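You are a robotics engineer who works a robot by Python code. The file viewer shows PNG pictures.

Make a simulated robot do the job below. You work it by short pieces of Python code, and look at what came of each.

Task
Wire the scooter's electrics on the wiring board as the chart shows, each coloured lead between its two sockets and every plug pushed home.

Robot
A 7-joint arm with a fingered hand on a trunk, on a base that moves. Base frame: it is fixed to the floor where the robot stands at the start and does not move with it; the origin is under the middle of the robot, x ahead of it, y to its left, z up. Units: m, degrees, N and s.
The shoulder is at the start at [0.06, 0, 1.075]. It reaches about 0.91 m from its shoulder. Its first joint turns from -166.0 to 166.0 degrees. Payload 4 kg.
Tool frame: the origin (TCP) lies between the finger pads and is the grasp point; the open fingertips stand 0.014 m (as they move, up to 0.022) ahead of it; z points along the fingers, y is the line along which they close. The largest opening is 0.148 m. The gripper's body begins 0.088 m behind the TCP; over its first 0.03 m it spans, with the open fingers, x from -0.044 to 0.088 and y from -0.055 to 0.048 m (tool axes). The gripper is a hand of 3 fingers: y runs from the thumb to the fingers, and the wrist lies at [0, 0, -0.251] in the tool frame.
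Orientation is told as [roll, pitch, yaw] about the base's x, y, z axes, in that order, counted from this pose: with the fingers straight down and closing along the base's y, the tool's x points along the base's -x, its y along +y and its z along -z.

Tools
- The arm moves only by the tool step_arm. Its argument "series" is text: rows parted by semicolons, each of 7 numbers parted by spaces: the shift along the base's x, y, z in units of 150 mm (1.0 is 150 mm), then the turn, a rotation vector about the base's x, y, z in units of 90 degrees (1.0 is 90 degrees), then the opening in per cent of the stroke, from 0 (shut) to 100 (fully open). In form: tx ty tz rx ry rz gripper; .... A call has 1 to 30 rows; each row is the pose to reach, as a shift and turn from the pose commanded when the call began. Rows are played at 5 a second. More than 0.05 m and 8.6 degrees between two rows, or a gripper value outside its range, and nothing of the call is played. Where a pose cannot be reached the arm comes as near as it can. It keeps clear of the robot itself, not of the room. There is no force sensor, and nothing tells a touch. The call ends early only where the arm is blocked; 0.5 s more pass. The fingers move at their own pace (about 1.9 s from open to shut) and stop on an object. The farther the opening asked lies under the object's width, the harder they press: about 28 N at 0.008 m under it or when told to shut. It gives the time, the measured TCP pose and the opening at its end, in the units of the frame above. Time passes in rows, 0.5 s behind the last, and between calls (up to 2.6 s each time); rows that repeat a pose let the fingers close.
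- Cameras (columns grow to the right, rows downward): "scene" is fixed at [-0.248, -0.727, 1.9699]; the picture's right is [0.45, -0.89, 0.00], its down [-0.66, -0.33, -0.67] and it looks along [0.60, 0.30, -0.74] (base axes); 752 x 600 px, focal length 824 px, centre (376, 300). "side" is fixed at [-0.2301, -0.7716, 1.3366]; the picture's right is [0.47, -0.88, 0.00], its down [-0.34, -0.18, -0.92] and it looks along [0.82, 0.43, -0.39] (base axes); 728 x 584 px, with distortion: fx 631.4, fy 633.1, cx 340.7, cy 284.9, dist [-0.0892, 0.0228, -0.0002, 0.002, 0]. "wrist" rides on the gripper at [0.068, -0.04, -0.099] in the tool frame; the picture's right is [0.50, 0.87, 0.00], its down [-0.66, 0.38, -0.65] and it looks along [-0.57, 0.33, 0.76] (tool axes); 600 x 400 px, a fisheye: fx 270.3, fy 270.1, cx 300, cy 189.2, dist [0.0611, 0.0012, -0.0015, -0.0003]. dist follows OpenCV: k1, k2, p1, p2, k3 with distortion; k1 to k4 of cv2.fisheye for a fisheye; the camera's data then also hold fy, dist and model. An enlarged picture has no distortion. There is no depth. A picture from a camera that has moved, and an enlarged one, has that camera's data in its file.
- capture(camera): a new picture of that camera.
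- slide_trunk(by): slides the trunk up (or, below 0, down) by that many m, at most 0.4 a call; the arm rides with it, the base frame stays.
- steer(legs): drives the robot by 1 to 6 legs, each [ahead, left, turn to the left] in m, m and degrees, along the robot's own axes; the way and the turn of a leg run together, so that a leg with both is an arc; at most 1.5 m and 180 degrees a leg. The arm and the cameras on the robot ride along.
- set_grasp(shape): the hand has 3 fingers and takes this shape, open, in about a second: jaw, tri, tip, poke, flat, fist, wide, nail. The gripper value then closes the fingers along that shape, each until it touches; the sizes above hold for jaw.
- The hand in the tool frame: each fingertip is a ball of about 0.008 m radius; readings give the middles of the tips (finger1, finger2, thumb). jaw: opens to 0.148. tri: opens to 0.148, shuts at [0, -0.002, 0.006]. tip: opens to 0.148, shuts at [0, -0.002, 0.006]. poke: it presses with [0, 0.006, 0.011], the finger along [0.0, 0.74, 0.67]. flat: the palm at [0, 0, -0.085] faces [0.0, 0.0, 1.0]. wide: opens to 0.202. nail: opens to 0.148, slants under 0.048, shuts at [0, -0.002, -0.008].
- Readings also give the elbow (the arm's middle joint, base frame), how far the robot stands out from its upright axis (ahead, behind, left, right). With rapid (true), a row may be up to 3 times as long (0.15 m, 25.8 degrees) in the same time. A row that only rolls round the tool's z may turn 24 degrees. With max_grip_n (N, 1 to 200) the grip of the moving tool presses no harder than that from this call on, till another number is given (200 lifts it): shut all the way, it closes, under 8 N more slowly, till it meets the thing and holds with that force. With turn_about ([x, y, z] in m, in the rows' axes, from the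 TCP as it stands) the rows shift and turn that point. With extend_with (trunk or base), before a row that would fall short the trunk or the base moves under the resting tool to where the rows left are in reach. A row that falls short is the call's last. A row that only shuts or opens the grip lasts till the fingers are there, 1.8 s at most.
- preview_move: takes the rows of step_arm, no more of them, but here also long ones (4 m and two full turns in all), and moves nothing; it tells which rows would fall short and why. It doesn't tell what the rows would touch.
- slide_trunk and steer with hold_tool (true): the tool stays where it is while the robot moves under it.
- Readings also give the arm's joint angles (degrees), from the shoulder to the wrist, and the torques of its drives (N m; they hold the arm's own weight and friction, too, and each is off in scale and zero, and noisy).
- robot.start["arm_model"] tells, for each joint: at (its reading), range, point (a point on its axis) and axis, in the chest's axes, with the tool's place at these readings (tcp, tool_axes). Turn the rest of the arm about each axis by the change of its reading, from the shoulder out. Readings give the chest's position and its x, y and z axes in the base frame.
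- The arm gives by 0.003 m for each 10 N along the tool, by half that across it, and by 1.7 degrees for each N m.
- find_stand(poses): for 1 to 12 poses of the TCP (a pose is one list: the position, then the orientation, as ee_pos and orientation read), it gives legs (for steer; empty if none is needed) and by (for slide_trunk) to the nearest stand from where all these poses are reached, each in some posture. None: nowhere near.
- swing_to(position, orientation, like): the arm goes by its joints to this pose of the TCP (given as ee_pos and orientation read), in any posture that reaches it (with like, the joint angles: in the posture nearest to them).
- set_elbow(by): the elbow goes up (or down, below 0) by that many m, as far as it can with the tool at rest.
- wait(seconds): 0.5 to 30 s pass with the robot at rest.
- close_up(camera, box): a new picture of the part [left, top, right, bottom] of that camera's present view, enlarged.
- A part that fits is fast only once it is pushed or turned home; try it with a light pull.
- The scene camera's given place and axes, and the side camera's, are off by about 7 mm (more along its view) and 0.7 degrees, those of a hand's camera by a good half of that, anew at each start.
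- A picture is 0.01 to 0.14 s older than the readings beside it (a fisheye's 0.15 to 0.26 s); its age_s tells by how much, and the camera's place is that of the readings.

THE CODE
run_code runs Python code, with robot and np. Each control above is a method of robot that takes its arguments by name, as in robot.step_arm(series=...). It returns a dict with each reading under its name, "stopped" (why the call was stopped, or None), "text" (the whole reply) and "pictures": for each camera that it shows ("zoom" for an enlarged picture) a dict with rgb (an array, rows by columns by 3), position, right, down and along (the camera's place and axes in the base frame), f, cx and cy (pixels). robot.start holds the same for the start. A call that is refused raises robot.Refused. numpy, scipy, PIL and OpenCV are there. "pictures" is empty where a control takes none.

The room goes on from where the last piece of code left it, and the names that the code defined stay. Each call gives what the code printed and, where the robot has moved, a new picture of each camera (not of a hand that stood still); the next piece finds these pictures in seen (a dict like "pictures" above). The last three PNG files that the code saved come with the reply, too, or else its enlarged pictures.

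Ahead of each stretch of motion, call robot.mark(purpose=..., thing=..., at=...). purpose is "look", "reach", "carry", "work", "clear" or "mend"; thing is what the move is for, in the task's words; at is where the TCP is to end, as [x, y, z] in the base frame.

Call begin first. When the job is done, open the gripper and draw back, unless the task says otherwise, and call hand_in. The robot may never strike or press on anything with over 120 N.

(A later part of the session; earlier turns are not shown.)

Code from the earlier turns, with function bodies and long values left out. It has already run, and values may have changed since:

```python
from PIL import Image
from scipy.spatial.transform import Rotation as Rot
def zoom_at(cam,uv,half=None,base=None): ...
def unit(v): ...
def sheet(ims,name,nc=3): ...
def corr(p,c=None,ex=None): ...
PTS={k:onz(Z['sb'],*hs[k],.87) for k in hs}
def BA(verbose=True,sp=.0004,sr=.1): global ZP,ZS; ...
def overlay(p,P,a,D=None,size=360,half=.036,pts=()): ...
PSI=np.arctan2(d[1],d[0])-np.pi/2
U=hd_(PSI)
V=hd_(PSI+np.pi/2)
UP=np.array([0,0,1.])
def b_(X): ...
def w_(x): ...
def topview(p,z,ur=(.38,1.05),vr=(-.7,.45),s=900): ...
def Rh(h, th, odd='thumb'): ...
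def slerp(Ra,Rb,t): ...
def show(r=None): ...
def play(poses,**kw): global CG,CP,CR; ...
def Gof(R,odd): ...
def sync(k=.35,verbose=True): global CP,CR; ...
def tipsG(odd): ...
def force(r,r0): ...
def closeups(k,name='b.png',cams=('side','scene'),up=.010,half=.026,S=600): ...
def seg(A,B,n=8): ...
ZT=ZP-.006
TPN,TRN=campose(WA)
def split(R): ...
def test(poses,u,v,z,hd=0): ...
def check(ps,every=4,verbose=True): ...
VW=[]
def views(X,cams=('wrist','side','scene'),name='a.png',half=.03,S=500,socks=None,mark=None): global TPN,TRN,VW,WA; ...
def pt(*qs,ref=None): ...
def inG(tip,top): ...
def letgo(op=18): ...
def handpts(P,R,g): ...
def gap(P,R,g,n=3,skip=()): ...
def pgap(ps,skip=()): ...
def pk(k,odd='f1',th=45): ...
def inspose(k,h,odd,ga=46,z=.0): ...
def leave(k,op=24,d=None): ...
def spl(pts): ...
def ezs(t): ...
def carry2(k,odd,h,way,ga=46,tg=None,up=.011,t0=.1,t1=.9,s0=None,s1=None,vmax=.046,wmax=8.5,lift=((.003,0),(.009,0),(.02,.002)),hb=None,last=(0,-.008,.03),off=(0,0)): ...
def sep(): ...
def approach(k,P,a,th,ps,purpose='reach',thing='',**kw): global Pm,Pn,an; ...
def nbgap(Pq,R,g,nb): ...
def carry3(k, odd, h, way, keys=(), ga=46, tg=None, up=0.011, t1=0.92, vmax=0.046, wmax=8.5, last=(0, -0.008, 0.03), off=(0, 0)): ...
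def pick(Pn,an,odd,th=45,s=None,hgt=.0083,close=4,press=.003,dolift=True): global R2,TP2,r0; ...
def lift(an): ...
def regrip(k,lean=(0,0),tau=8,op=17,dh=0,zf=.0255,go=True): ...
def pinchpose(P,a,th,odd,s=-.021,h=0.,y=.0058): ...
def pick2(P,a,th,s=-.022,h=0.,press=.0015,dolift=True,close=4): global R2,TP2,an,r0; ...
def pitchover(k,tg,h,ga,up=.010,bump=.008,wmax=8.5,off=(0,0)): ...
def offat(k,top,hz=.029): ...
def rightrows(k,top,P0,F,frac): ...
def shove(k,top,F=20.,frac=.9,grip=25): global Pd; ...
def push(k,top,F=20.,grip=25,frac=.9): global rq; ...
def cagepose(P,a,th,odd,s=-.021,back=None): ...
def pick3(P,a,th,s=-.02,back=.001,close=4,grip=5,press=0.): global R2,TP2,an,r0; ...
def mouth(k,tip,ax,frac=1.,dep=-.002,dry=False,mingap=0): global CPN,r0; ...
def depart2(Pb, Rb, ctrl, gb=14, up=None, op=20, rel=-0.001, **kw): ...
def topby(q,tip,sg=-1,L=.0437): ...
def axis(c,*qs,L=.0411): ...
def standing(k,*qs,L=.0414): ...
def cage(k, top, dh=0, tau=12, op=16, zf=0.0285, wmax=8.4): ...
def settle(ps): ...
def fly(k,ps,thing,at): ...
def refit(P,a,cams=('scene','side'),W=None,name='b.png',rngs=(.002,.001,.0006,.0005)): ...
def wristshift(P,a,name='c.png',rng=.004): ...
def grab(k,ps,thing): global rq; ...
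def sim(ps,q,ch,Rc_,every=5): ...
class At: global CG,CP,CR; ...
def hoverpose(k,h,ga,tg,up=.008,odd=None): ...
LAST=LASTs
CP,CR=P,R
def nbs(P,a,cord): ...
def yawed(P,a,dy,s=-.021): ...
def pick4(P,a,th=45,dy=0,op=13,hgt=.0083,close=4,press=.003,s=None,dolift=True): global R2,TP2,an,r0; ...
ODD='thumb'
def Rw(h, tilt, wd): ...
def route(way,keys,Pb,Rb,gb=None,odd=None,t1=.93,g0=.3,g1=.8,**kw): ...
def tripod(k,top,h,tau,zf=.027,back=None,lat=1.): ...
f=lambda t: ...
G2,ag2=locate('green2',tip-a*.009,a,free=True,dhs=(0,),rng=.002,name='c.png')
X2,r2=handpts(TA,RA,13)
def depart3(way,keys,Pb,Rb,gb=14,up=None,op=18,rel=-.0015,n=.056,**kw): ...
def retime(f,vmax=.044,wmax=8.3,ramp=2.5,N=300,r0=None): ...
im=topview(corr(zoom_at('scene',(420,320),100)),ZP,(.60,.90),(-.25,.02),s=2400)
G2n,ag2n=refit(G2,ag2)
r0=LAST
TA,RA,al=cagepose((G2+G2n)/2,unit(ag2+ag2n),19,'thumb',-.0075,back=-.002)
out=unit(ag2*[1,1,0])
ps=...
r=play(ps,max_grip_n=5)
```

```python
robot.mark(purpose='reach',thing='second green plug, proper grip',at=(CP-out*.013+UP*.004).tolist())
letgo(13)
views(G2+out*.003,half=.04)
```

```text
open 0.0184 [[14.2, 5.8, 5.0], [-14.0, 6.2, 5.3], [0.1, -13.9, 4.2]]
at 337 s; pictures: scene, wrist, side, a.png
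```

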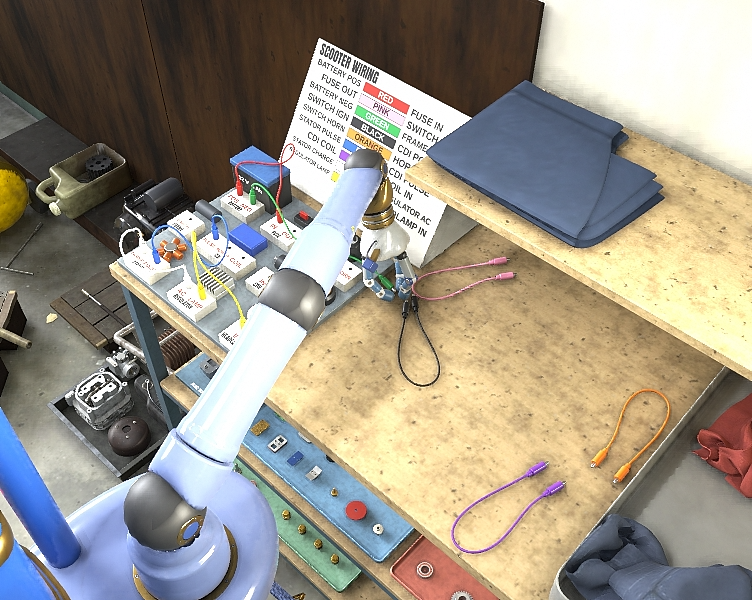

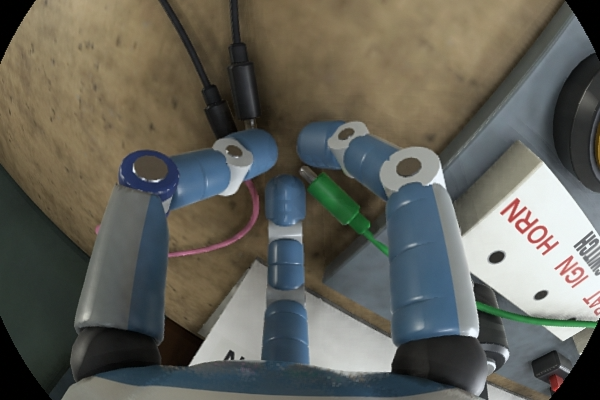

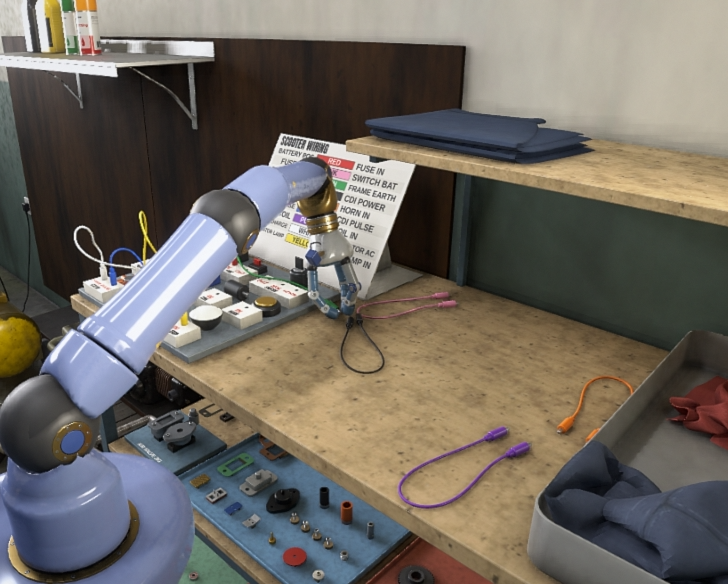

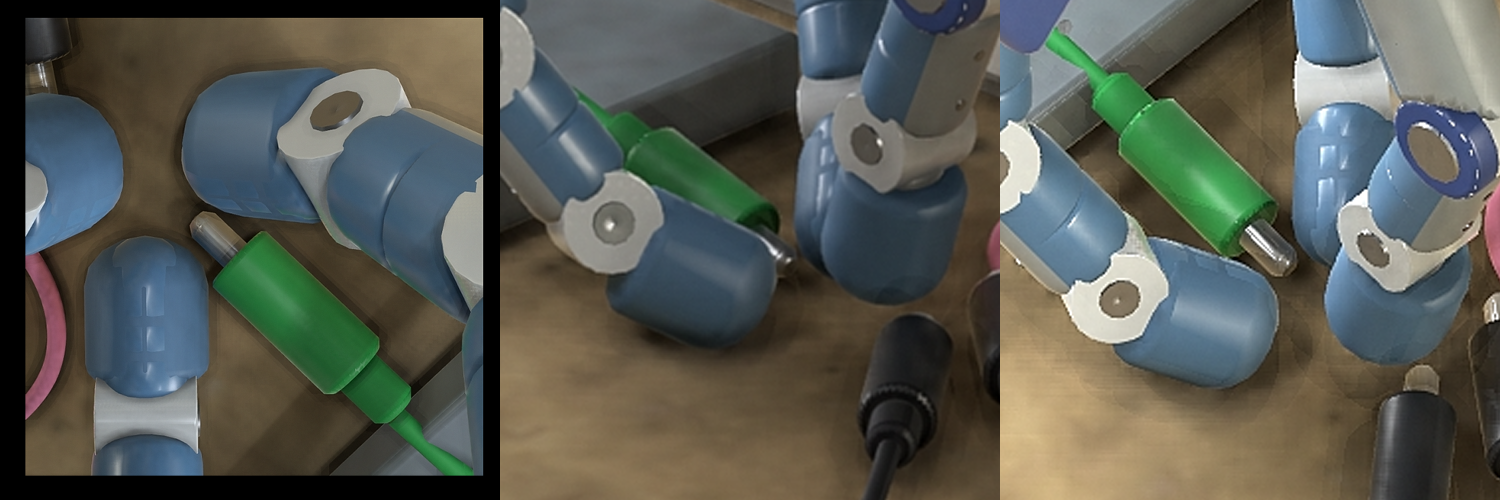

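```python
G2b,ag2b=refit(G2,ag2)
for th,s,hh,dy in ((18,-.0185,.0025,4),(16,-.0185,.0025,3),(16,-.0195,.003,3),(20,-.018,.003,5)):
    Pq,aq=yawed(G2b,ag2b,dy,s); T,R,al=cagepose(Pq,aq,th,'thumb',s,back=-hh); print(th,s,hh,dy,round(al),gap(T,R,12),gap(T,R,7))
```

```text
front(b) [ 0.7891 -0.0361  0.7999] hd -96.7 pitch -17.5 0.14 73
18 -0.0185 0.0025 4 55 [('bSW', -12), ('board', -11), ('key', 0)] [('board', -11), ('bSW', -11), ('key', 0)]
16 -0.0185 0.0025 3 57 [('bSW', -12), ('board', -11), ('chart', 2)] [('board', -11), ('bSW', -10), ('chart', 2)]
16 -0.0195 0.003 3 57 [('bSW', -12), ('board', -11), ('chart', 2)] [('board', -11), ('bSW', -10), ('chart', 2)]
20 -0.018 0.003 5 53 [('bSW', -12), ('board', -11), ('key', -3)] [('board', -11), ('bSW', -11), ('key', -3)]
at 337 s; pictures: b.png
```

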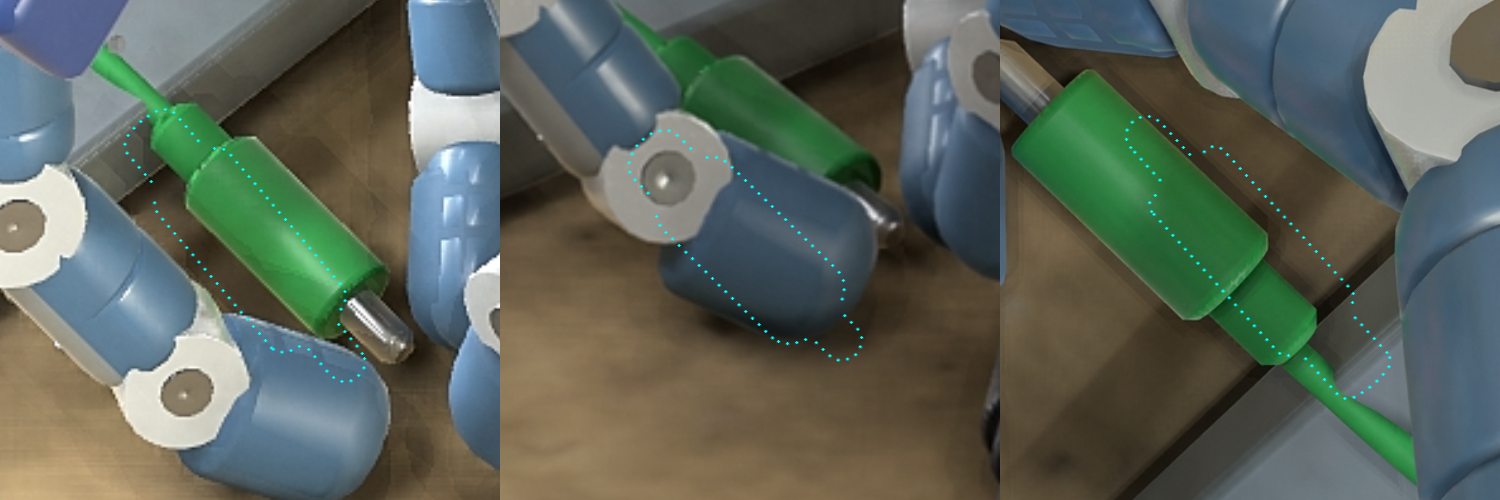

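```python
c=pt((207,229),(1281,262),(785,263)); top=pt((397,411),(1107,85)); a=unit(c-top); print(np.linalg.norm(c-top),np.degrees(np.arcsin(a[2])),np.degrees(np.arctan2(a[1],a[0])-PSI), b_(TPN-CP)*1000)
G2b=(c-a*.0064+top+a*.0347)/2; ag2b=a; print(b_(G2b))
sheet([overlay(v[0],G2b,ag2b,size=500,half=.032) for v in VW],'b.png',3)
for th,s,hh,dy in ((18,-.0185,.0025,4),(16,-.0185,.0025,3),(16,-.0195,.003,3),(20,-.018,.003,5)):
    Pq,aq=yawed(G2b,ag2b,dy,s); T,R,al=cagepose(Pq,aq,th,'thumb',s,back=-hh); print(th,s,hh,dy,round(al),gap(T,R,12),gap(T,R,7))
```

```text
point [774.7 -63.1 825.8] miss [0.7 1.1 0.7]
point [768.9 -29.5 848.5] miss [0.1 0.1]
0.04090424089459569 -33.60050159528534 -80.1323826754899 [-0.195  -0.8128  0.5499]
[ 0.7739 -0.0579  0.8293]
18 -0.0185 0.0025 4 38 [('board', 5), ('bSW', 16), ('keybody', 31)] [('board', 6), ('bSW', 17), ('keybody', 32)]
16 -0.0185 0.0025 3 40 [('board', 5), ('bSW', 17), ('chart', 33)] [('board', 7), ('bSW', 18), ('keybody', 35)]
16 -0.0195 0.003 3 40 [('board', 6), ('bSW', 17), ('chart', 33)] [('board', 7), ('bSW', 18), ('keybody', 34)]
20 -0.018 0.003 5 36 [('board', 4), ('bSW', 16), ('keybody', 29)] [('board', 6), ('bSW', 17), ('keybody', 30)]
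at 337 s; pictures: b.png
```

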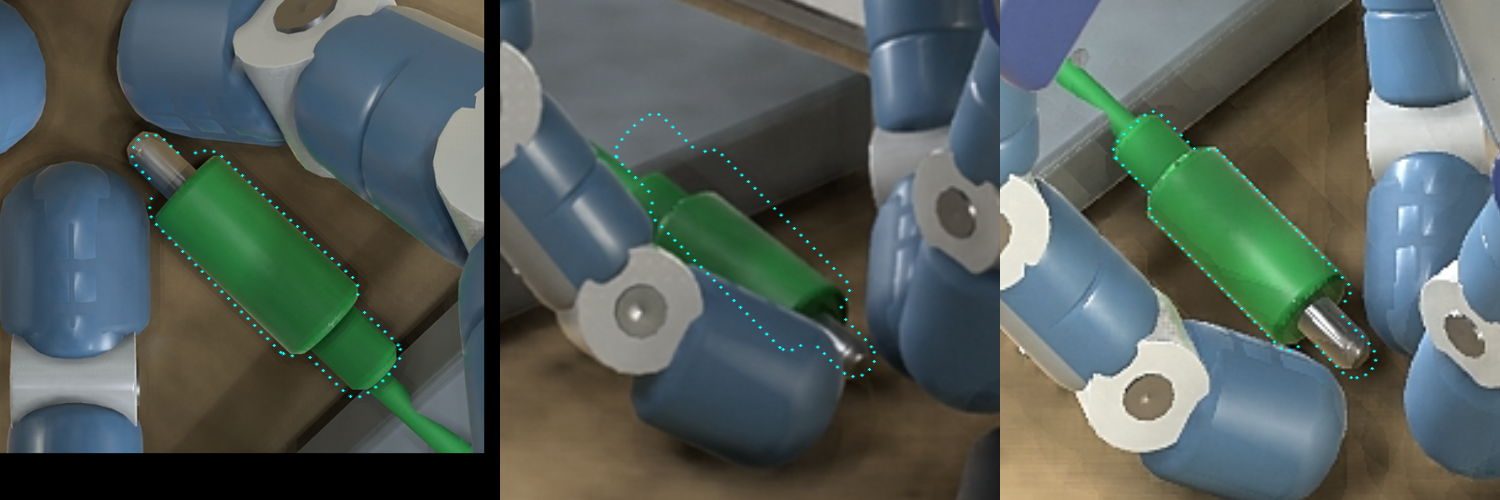

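```python
c=pt((1281,262),(785,263)); top=pt((611,125),(1107,85)); a=unit(c-top); print(np.linalg.norm(c-top),np.degrees(np.arcsin(a[2])),np.degrees(np.arctan2(a[1],a[0])-PSI))
G2b=(c-a*.0064+top+a*.0347)/2; ag2b=a; print(b_(G2b))
sheet([overlay(v[0],G2b,ag2b,size=500,half=.032) for v in VW],'b.png',3)
for th,s,hh,dy in ((18,-.0185,.0025,4),(16,-.0185,.0025,3),(16,-.0195,.003,3),(20,-.018,.003,5)):
    Pq,aq=yawed(G2b,ag2b,dy,s); T,R,al=cagepose(Pq,aq,th,'thumb',s,back=-hh); print(th,s,hh,dy,round(al),gap(T,R,12),gap(T,R,7))
```

```text
point [777.3 -60.4 823.2] miss [0.3 0.3]
point [779.1 -20.1 834.2] miss [0.2 0.2]
0.04180381067108892 -15.20344060742713 -92.56894096858875
[ 0.7776 -0.0538  0.825 ]
18 -0.0185 0.0025 4 57 [('board', -5), ('bSW', -3), ('chart', 19)] [('board', -3), ('bSW', -2), ('chart', 21)]
16 -0.0185 0.0025 3 59 [('board', -4), ('bSW', -2), ('chart', 18)] [('board', -3), ('bSW', -1), ('chart', 20)]
16 -0.0195 0.003 3 59 [('board', -4), ('bSW', -2), ('chart', 18)] [('board', -3), ('bSW', -1), ('chart', 20)]
20 -0.018 0.003 5 55 [('board', -5), ('bSW', -3), ('chart', 19)] [('board', -4), ('bSW', -2), ('chart', 22)]
at 337 s; pictures: b.png
```

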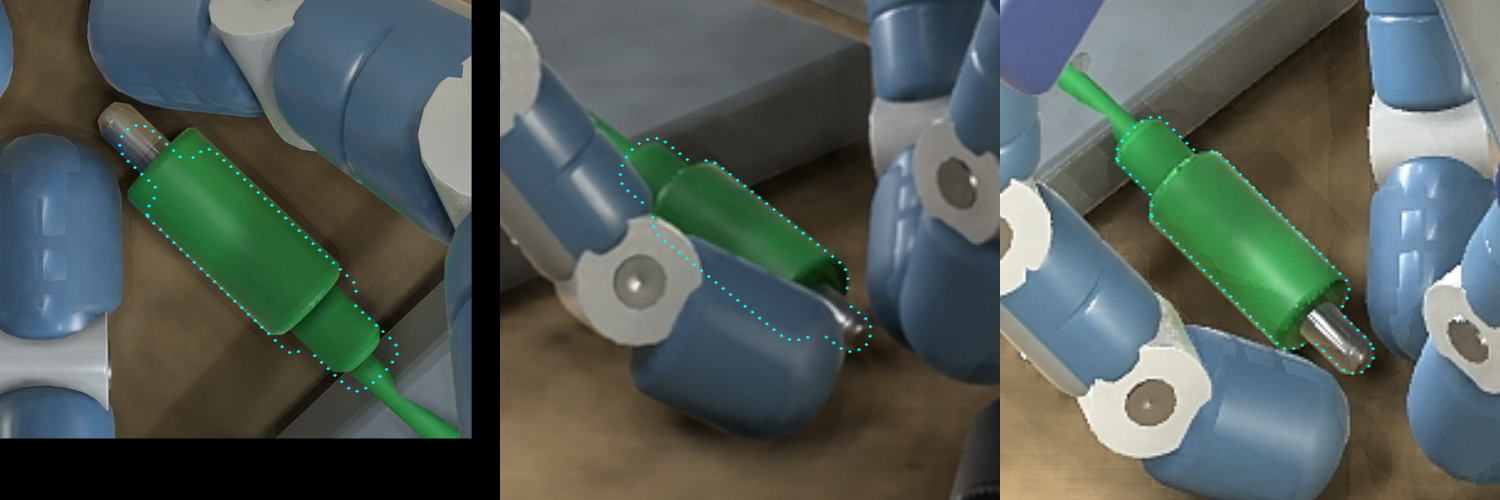

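```python
Pq,aq=yawed(G2b,ag2b,3,-.0185); T,R,al=cagepose(Pq,aq,17,'thumb',-.0185,back=-.0025); r0=LAST
robot.mark(purpose='mend',thing='second green plug, pinch beside the board edge',at=T.tolist())
lat=U*(b_(T-CP)[0])
ps=[(CP+lat*.9+V*.006+UP*.005,slerp(CR,R,.4),13),(CP+lat+(T-CP-lat)*.65+UP*.005,slerp(CR,R,.9),13),(T+UP*.002-V*.002,R,12.5),(T,R,12.5)]
r=play(ps); print(force(r,r0),tipsG(ODD),np.round(b_(np.array(r['ee_pos'])-CP)*1000,1))
views(G2b-ag2b*.018,half=.034)
```

```text
[-0.5 -0.9  0.4] [[14.7, 7.3, 5.7], [-14.2, 8.5, 6.4], [-0.5, -17.7, 6.1]] [-0.3 -0.2  0.7]
at 338 s; pictures: scene, wrist, side, a.png
```

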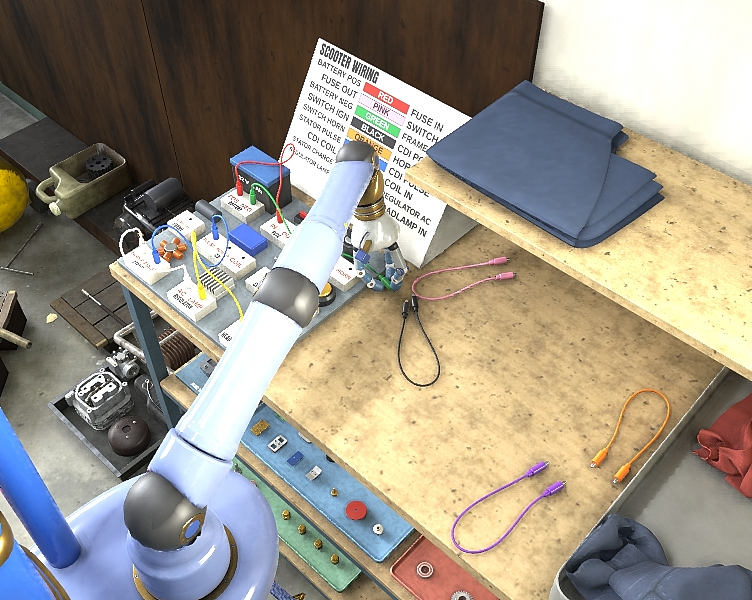

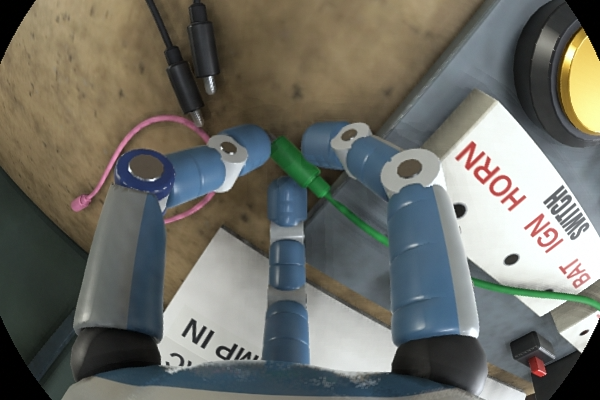

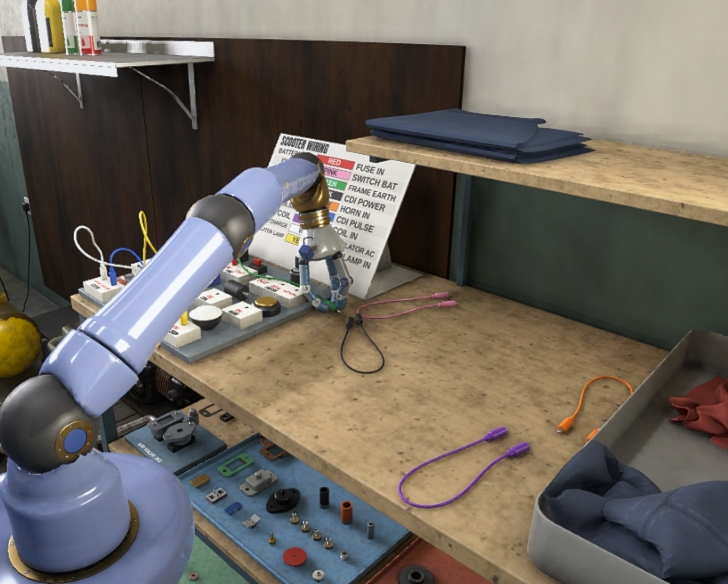

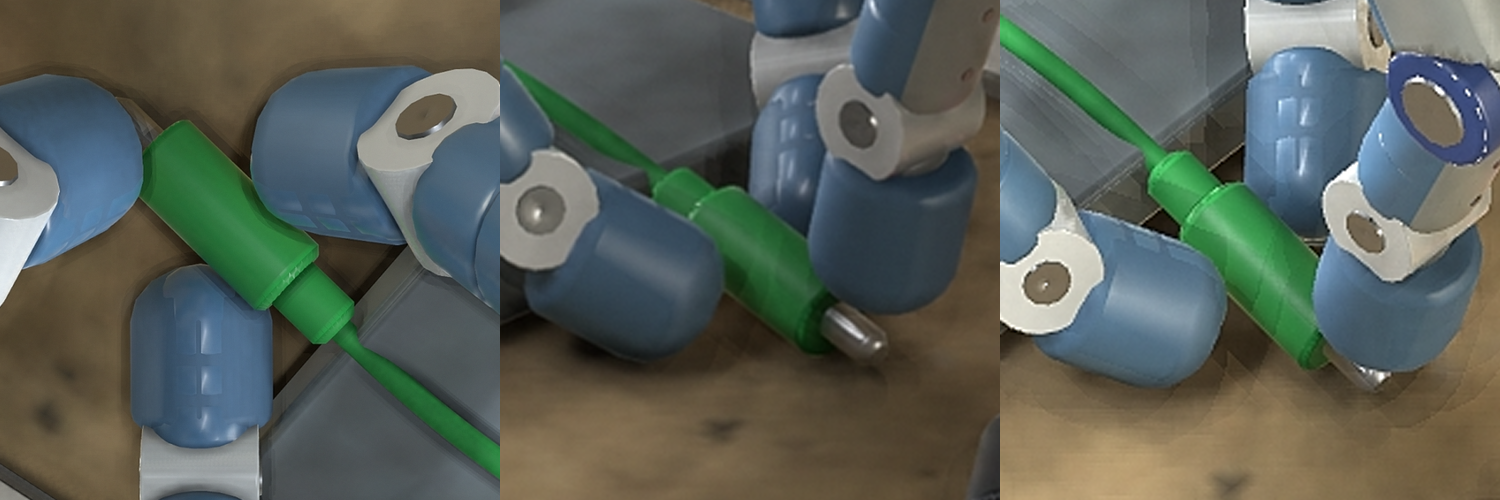

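```python
T2=T+V*.001-UP*.0015
r=play([(T2,R,12),(T2,R,4),(T2,R,4)],max_grip_n=5); print(force(r,r0),tipsG(ODD),sep())
if sep()>22.6:
    r=play([(T2+UP*z+V*b,R,4) for z,b in ((.002,-.0015),(.007,-.002),(.015,0),(.027,.005))]); print('lifted',tipsG(ODD),sep())
views(CP+Gof(CR,ODD)@np.array([0,-.004,.016]),half=.034)
```

```text
[-0.4 -2.1  2.3] [[12.3, 6.3, 4.9], [-11.9, 4.7, 5.0], [0.1, -14.1, 5.0]] 24.253041046433744
lifted [[12.2, 5.7, 5.8], [-11.2, 5.9, 4.8], [-0.2, -10.6, 4.1]] 23.422211680368697
at 342 s; pictures: scene, wrist, side, a.png
```

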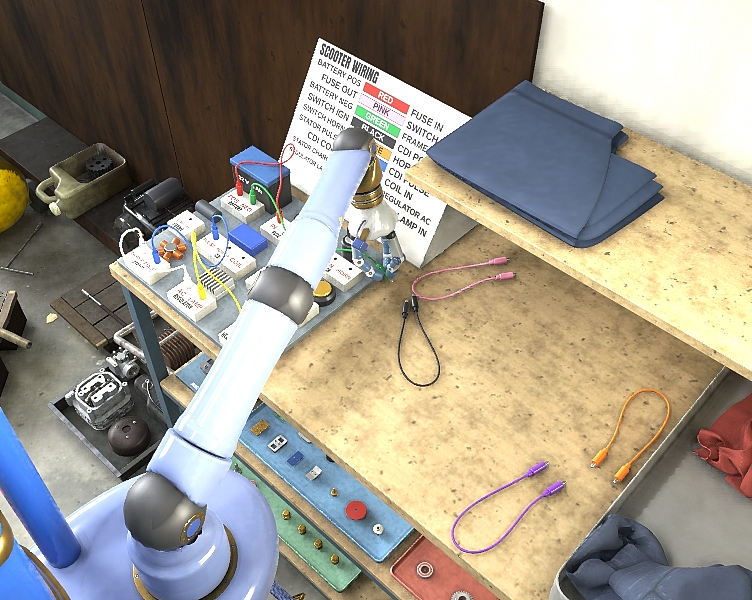

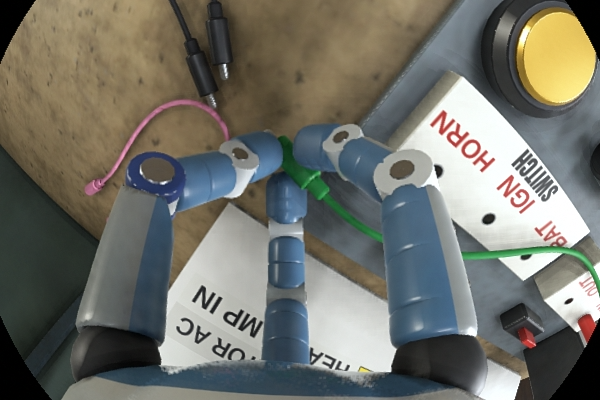

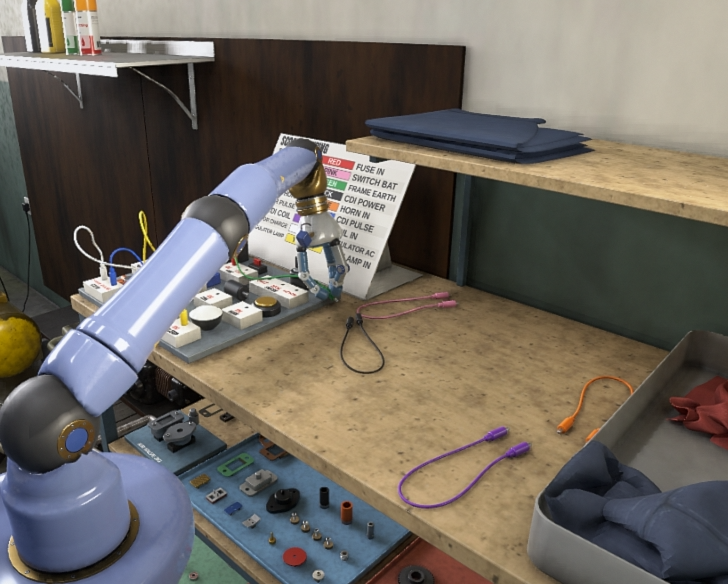

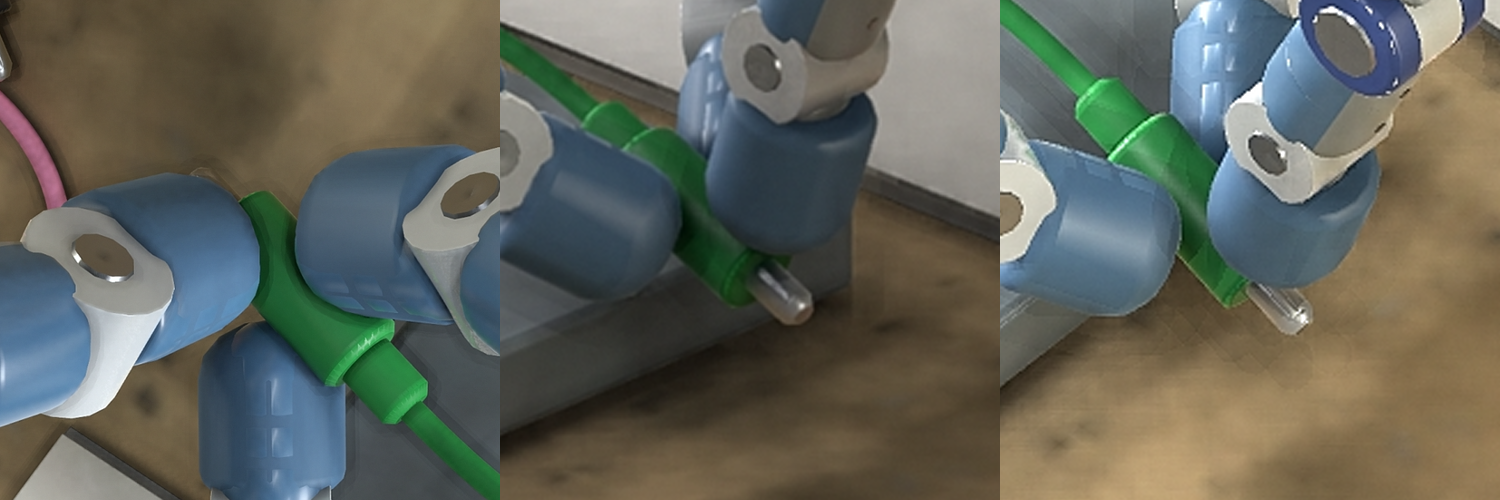

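```python
c=pt((795,307),(1295,316)); top=pt((603,117),(1093,96)); tip=c+unit(c-top)*.0026; tg,al=inG(tip,top)
H=PTS['EARTH']
for h in (-180,-195,-205,-215):
    Pb,Rb=hoverpose('EARTH',h,46,tg); print(h,gap(Pb-UP*.011,Rb,4,n=4)); test({'e':(Pb,Rb),'up':(Pb-UP*.01,Rh(h,-20))},.1255,-.159,.9147)
```

```text
point [777.4 -52.8 845.4] miss [0.1 0.1]
point [777.6 -15.6 862.2] miss [0.4 0.4]
tip in hand [  0.2 -13.3  24.5] alpha 48.7 beta 0.5 len 43.4
-180 [('bFRAME', 3), ('plugCHARGE', 12), ('board', 25), ('bSTAT', 28)]
  e          [-76  42 -21  70 -34  52  80] 0.0 shelf 0.459
  up         [-58  51  -7  41 -11  76  56] 0.0 shelf 0.39
-195 [('bFRAME', 3), ('board', 25), ('tube', 27), ('plugCHARGE', 28)]
  e          [-74  52 -19  50 -32  71  87] 0.0 shelf 0.465
  up         [-58  65  -7  15 -12  93  69] 0.0 shelf 0.398
-205 [('bFRAME', 3), ('board', 25), ('tube', 25), ('bSTAT', 38)]
  e          [-70  65 -18  25 -30  89  87] 0.0 shelf 0.46
  up         [-58  71  -8   4 -12 101  77] 0.013 shelf 0.403
-215 [('bFRAME', 3), ('tube', 24), ('board', 25), ('bCDI', 47)]
  e          [-67  74 -19   7 -28 102  90] 0.025 shelf 0.458
  up         [-58  67 -10  12 -11  99  87] 0.027 shelf 0.403
at 342 s; pictures: none, as the robot has not moved
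```

```python
Pb,Rb=hoverpose('EARTH',-187,46,tg,up=.009)
ps=settle(route([(.758,-.025,.92),(.70,.07,1.0),(.655,.23,1.04),(.617,.355,.985),tuple(b_(Pb)+[-.002,.006,.03])],[(.25,-105,16,160),(.55,-148,36,-170)],Pb,Rb,t1=.9,vmax=.042)); check(ps,every=3); pgap(ps)
```

```text
2 [ -3  43  37  52 -37  90 -54] [ 0.752 -0.019  0.931] 0.065
   5 [ -4  28  39  68 -32  77 -27] [0.703 0.062 0.996] 0.135
   8 [-10  21  37  75 -33  66   3] [0.679 0.132 1.026] 0.204
   11 [-26  24  33  71 -42  65  38] [0.657 0.222 1.04 ] 0.294
   14 [-50  40  25  51 -57  78  71] [0.629 0.324 1.017] 0.388
   17 [-55  47  20  57 -62  75  91] [0.611 0.353 0.918] 0.405
   20 [-55  46  20  62 -63  72  95] [0.613 0.348 0.893] 0.401
rows 21 ik err 0.0002 shelf gap 0.062 joint margin 17 lowest [36, 59, 94, 121, 142, 158, 171, 180, 188, 194, 199, 200, 197, 190, 176, 149, 109, 77, 58, 52, 52]
least gap ('bSW', 13) at row 0 of 21 [13, 31, 51, 66, 82, 101, 120, 131, 141, 145, 144, 138, 127, 119, 115, 95, 60, 38, 21, 16, 15]
at 342 s; pictures: none, as the robot has not moved
```

```python
robot.mark(purpose='carry',thing='second green plug to FRAME EARTH',at=Pb.tolist())
r=play(ps); print(sep(),tipsG(ODD)); show()
views(H+UP*.024,half=.034,socks=['EARTH'],mark=H)
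```

```text
23.937209528263732 [[12.1, 4.1, 4.5], [-11.8, 5.4, 4.8], [-0.2, -10.6, 4.1]]
t 346.2 tcp(b) [0.6124 0.3492 0.8927] ori [46.0, 0.1, -113.0] open 0.0142 q [-53.7, 46.9, 21.9, 61.2, -64.4, 72.7, 95.0] elbow [0.3325 0.068  1.1185] chest [ 0.1248 -0.1591  0.9146]
tips [ 12.1   4.1   4.5 -11.8   5.4   4.8  -0.2 -10.6   4.1] tau [0.15, -26.23, 1.68, -5.45, -0.56, 0.14, -0.06]
EARTH 0.3 ok;
at 346 s; pictures: scene, wrist, side, a.png
```

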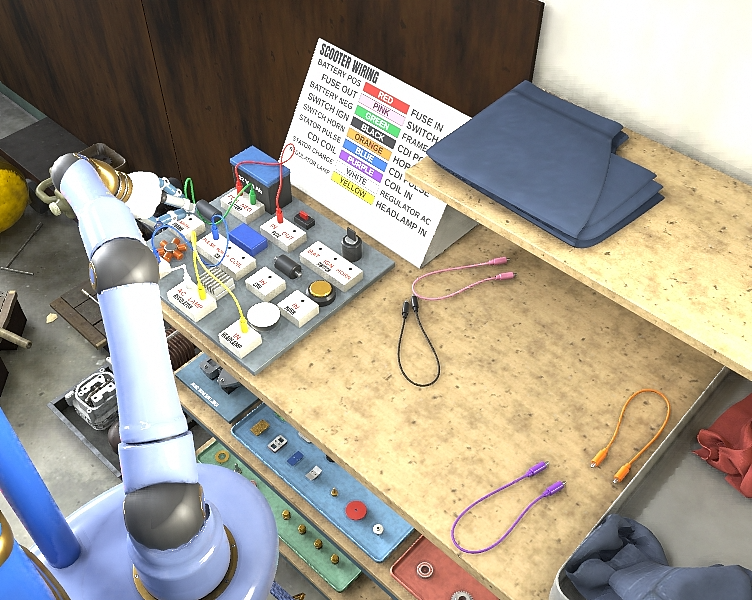

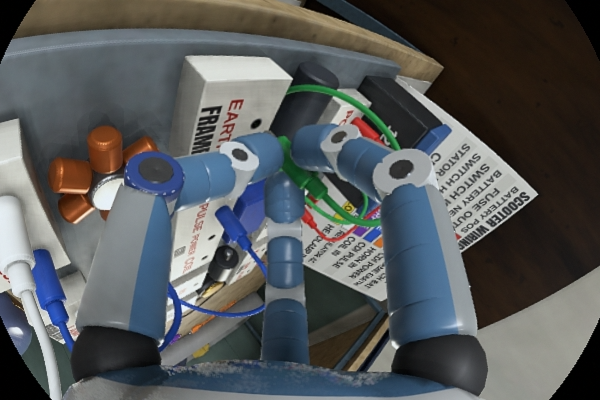

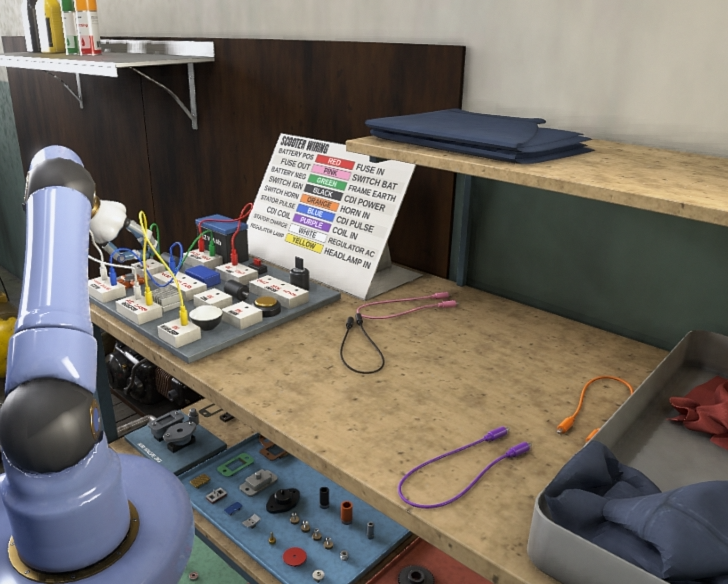

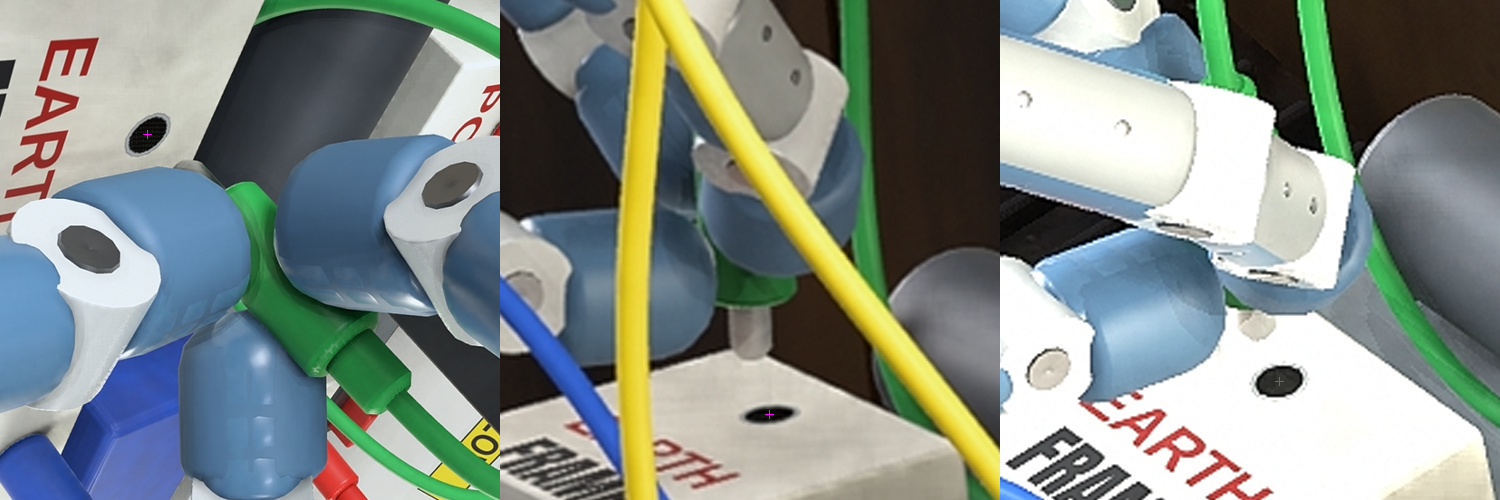

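```python
c=pt((193,178),(753,342),(1258,322),ref=H); tip,ax,top=axis(c,(391,395),(1222,88)); mouth('EARTH',tip,ax,1.,dry=True); mouth('EARTH',tip,ax,0.,dry=True)
```

```text
point [-0.4  1.3 10.5] miss [0.1 0.2 0.1]
lean [ 2.5 -1.3] res 0.2 tip [-0.5  1.3  7.9]
tip in hand [ -0.1 -13.7  25.1] alpha 48.6 beta 0.8 len 43.9
[('bFRAME', 5), ('plugCHARGE', 16), ('board', 27)] tilt 49
not moved
[('bFRAME', 7), ('plugCHARGE', 19), ('board', 29)] tilt 46
not moved
at 346 s; pictures: none, as the robot has not moved
```

```python
f=mouth('EARTH',tip,ax,.6,dep=-.0048)
views(H+UP*.020,half=.03,mark=H)
```

```text
[('bFRAME', 3), ('plugCHARGE', 16), ('board', 25)] tilt 48
F [-0.4  0.2  4. ] tips [[11.0, 4.5, 3.9], [-11.5, 6.2, 4.8], [-0.8, -9.8, 3.5]] lag [-1.   2.8  0.4]
at 347 s; pictures: scene, wrist, side, a.png
```

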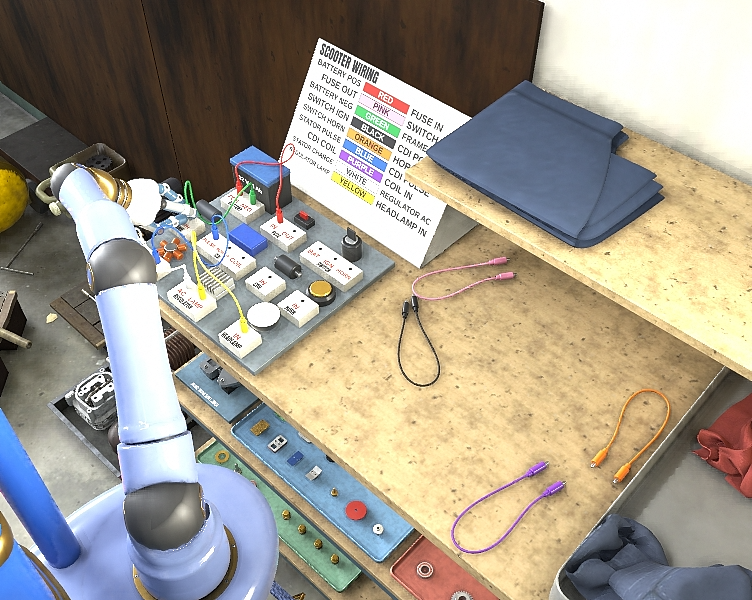

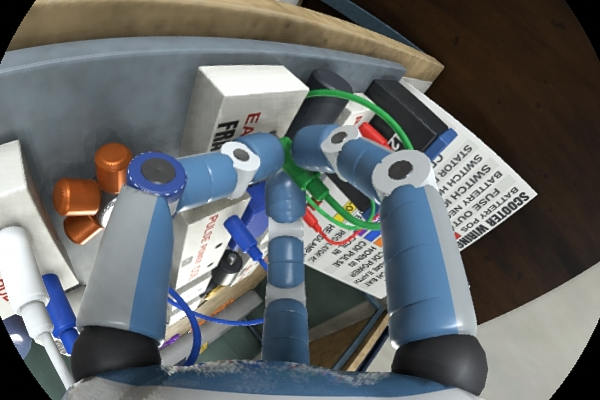

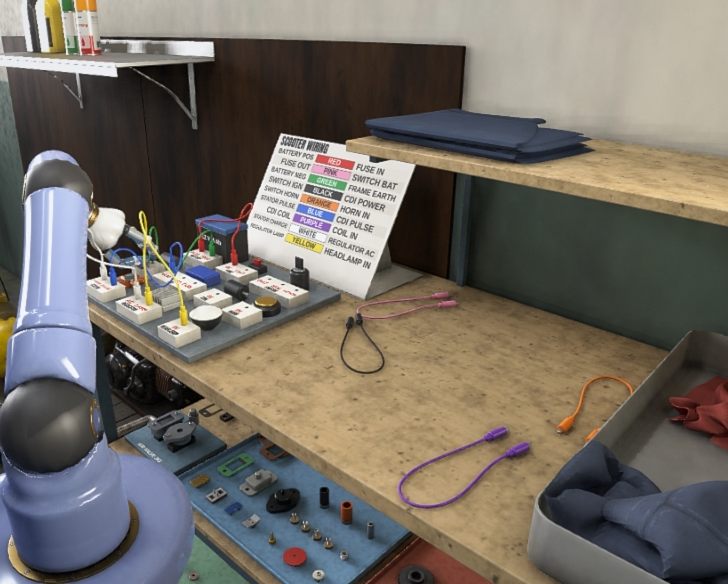

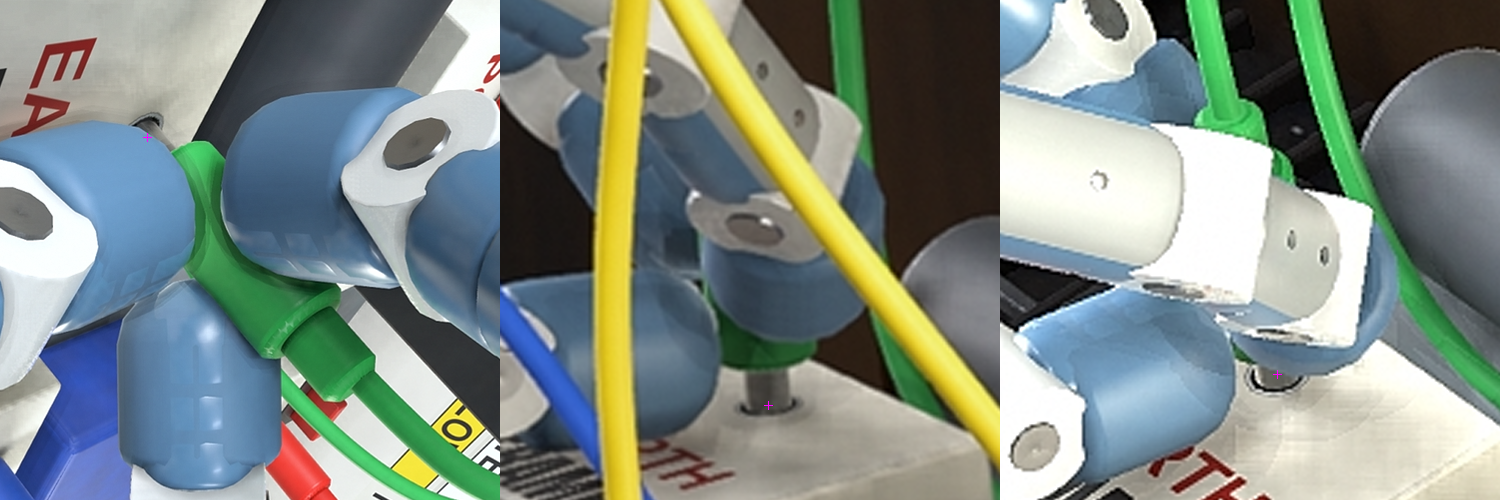

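```python
robot.mark(purpose='reach',thing='green plug in FRAME EARTH, three-finger grip for the push',at=(H+UP*.0235).tolist())
r=letgo(13); print(force(r,r0))
views(H+UP*.022,half=.034,socks=['EARTH'],mark=H)
```

```text
open 0.0191 [[15.8, 10.3, 6.6], [-14.7, 9.2, 6.2], [-0.5, -15.4, 5.1]]
[0.8 0.6 2.9]
EARTH 2.1 NO;
at 349 s; pictures: scene, wrist, side, a.png
```

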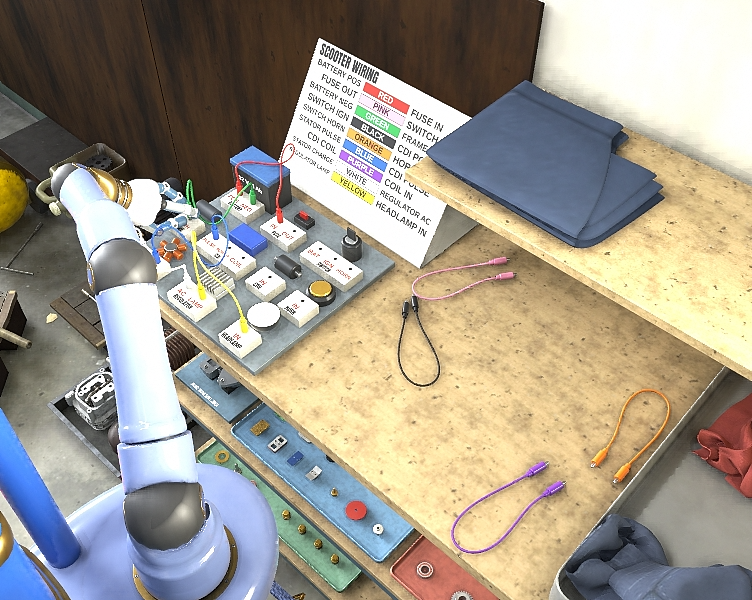

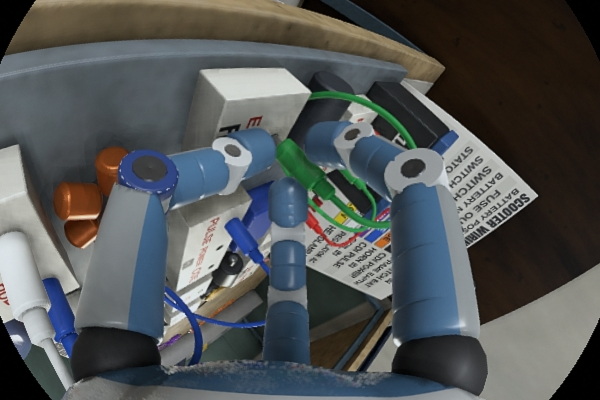

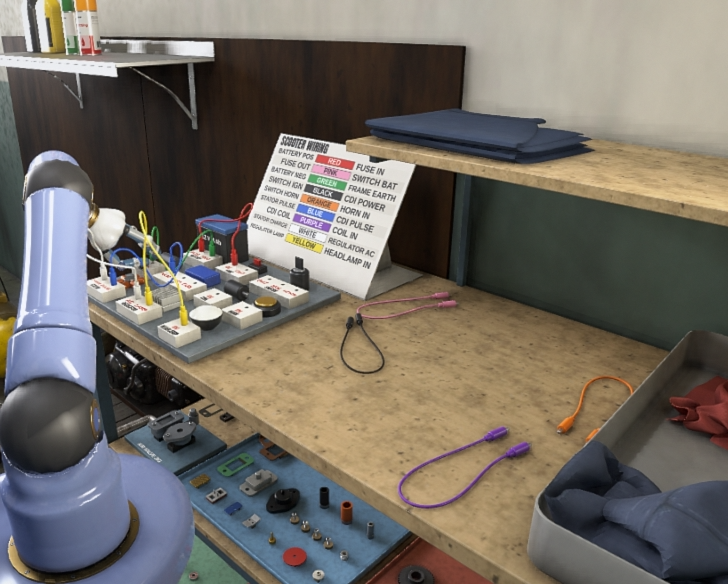

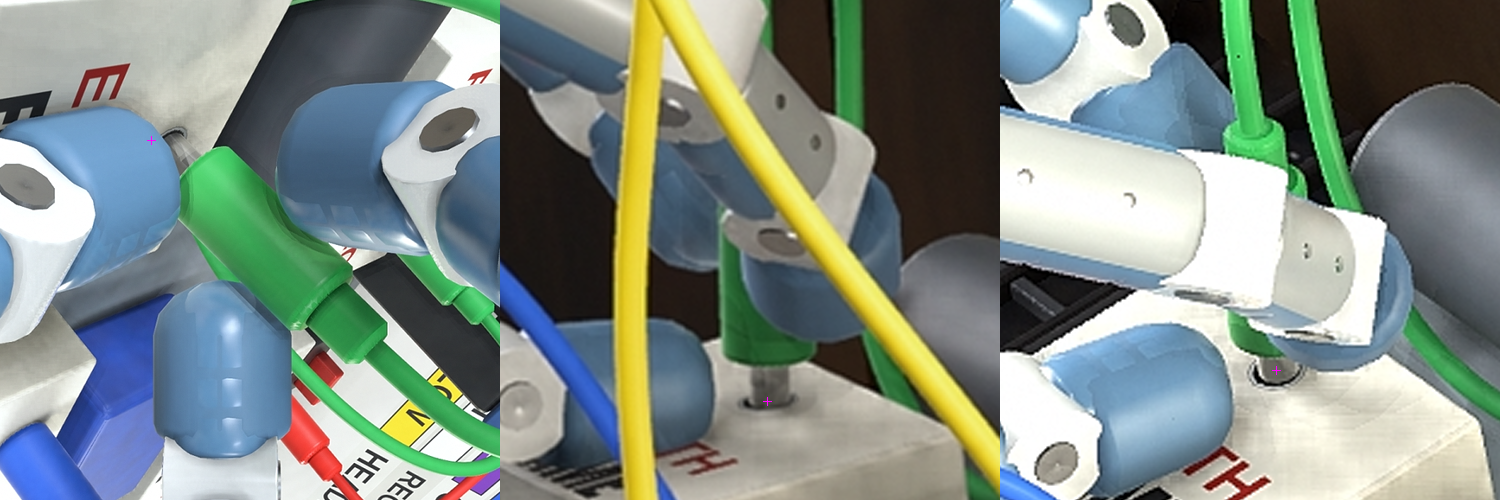

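```python
top=standing('EARTH',(347,344),(1254,137))
ps=cage('EARTH',top,dh=0,tau=27,op=14,zf=.0275); check(ps,verbose=False); print(np.degrees(np.linalg.norm(split(ps[-1][1])[0])), gap(ps[-1][0]-UP*.008,ps[-1][1],0))
```

```text
top [ 3.6 -1.2 40.5] lean [ 5.  -1.7] res 0.8
to plug [[1.5, 2.5, 2.8], [2.2, 2.8, 2.7], [3.2, 3.4, 2.4], [4.0, 4.0, 2.1]]
least gap ('bFRAME', 0) at row 0 of 4 [0, 4, 9, 12]
rows 4 ik err 0.0002 shelf gap 0.363 joint margin 30 lowest [36, 40, 45, 48]
21.82810899575736 [('bFRAME', 7), ('tube', 20), ('board', 29)]
at 349 s; pictures: none, as the robot has not moved
```

```python
grab('EARTH',ps,'green plug in FRAME EARTH')
```

```text
[[11.2, 5.4, 4.5], [-9.3, 5.5, 4.8], [0.2, -10.3, 5.9]] [12.4338 10.8046 10.3019]
at 351 s; pictures: scene, wrist, side, a.png
```

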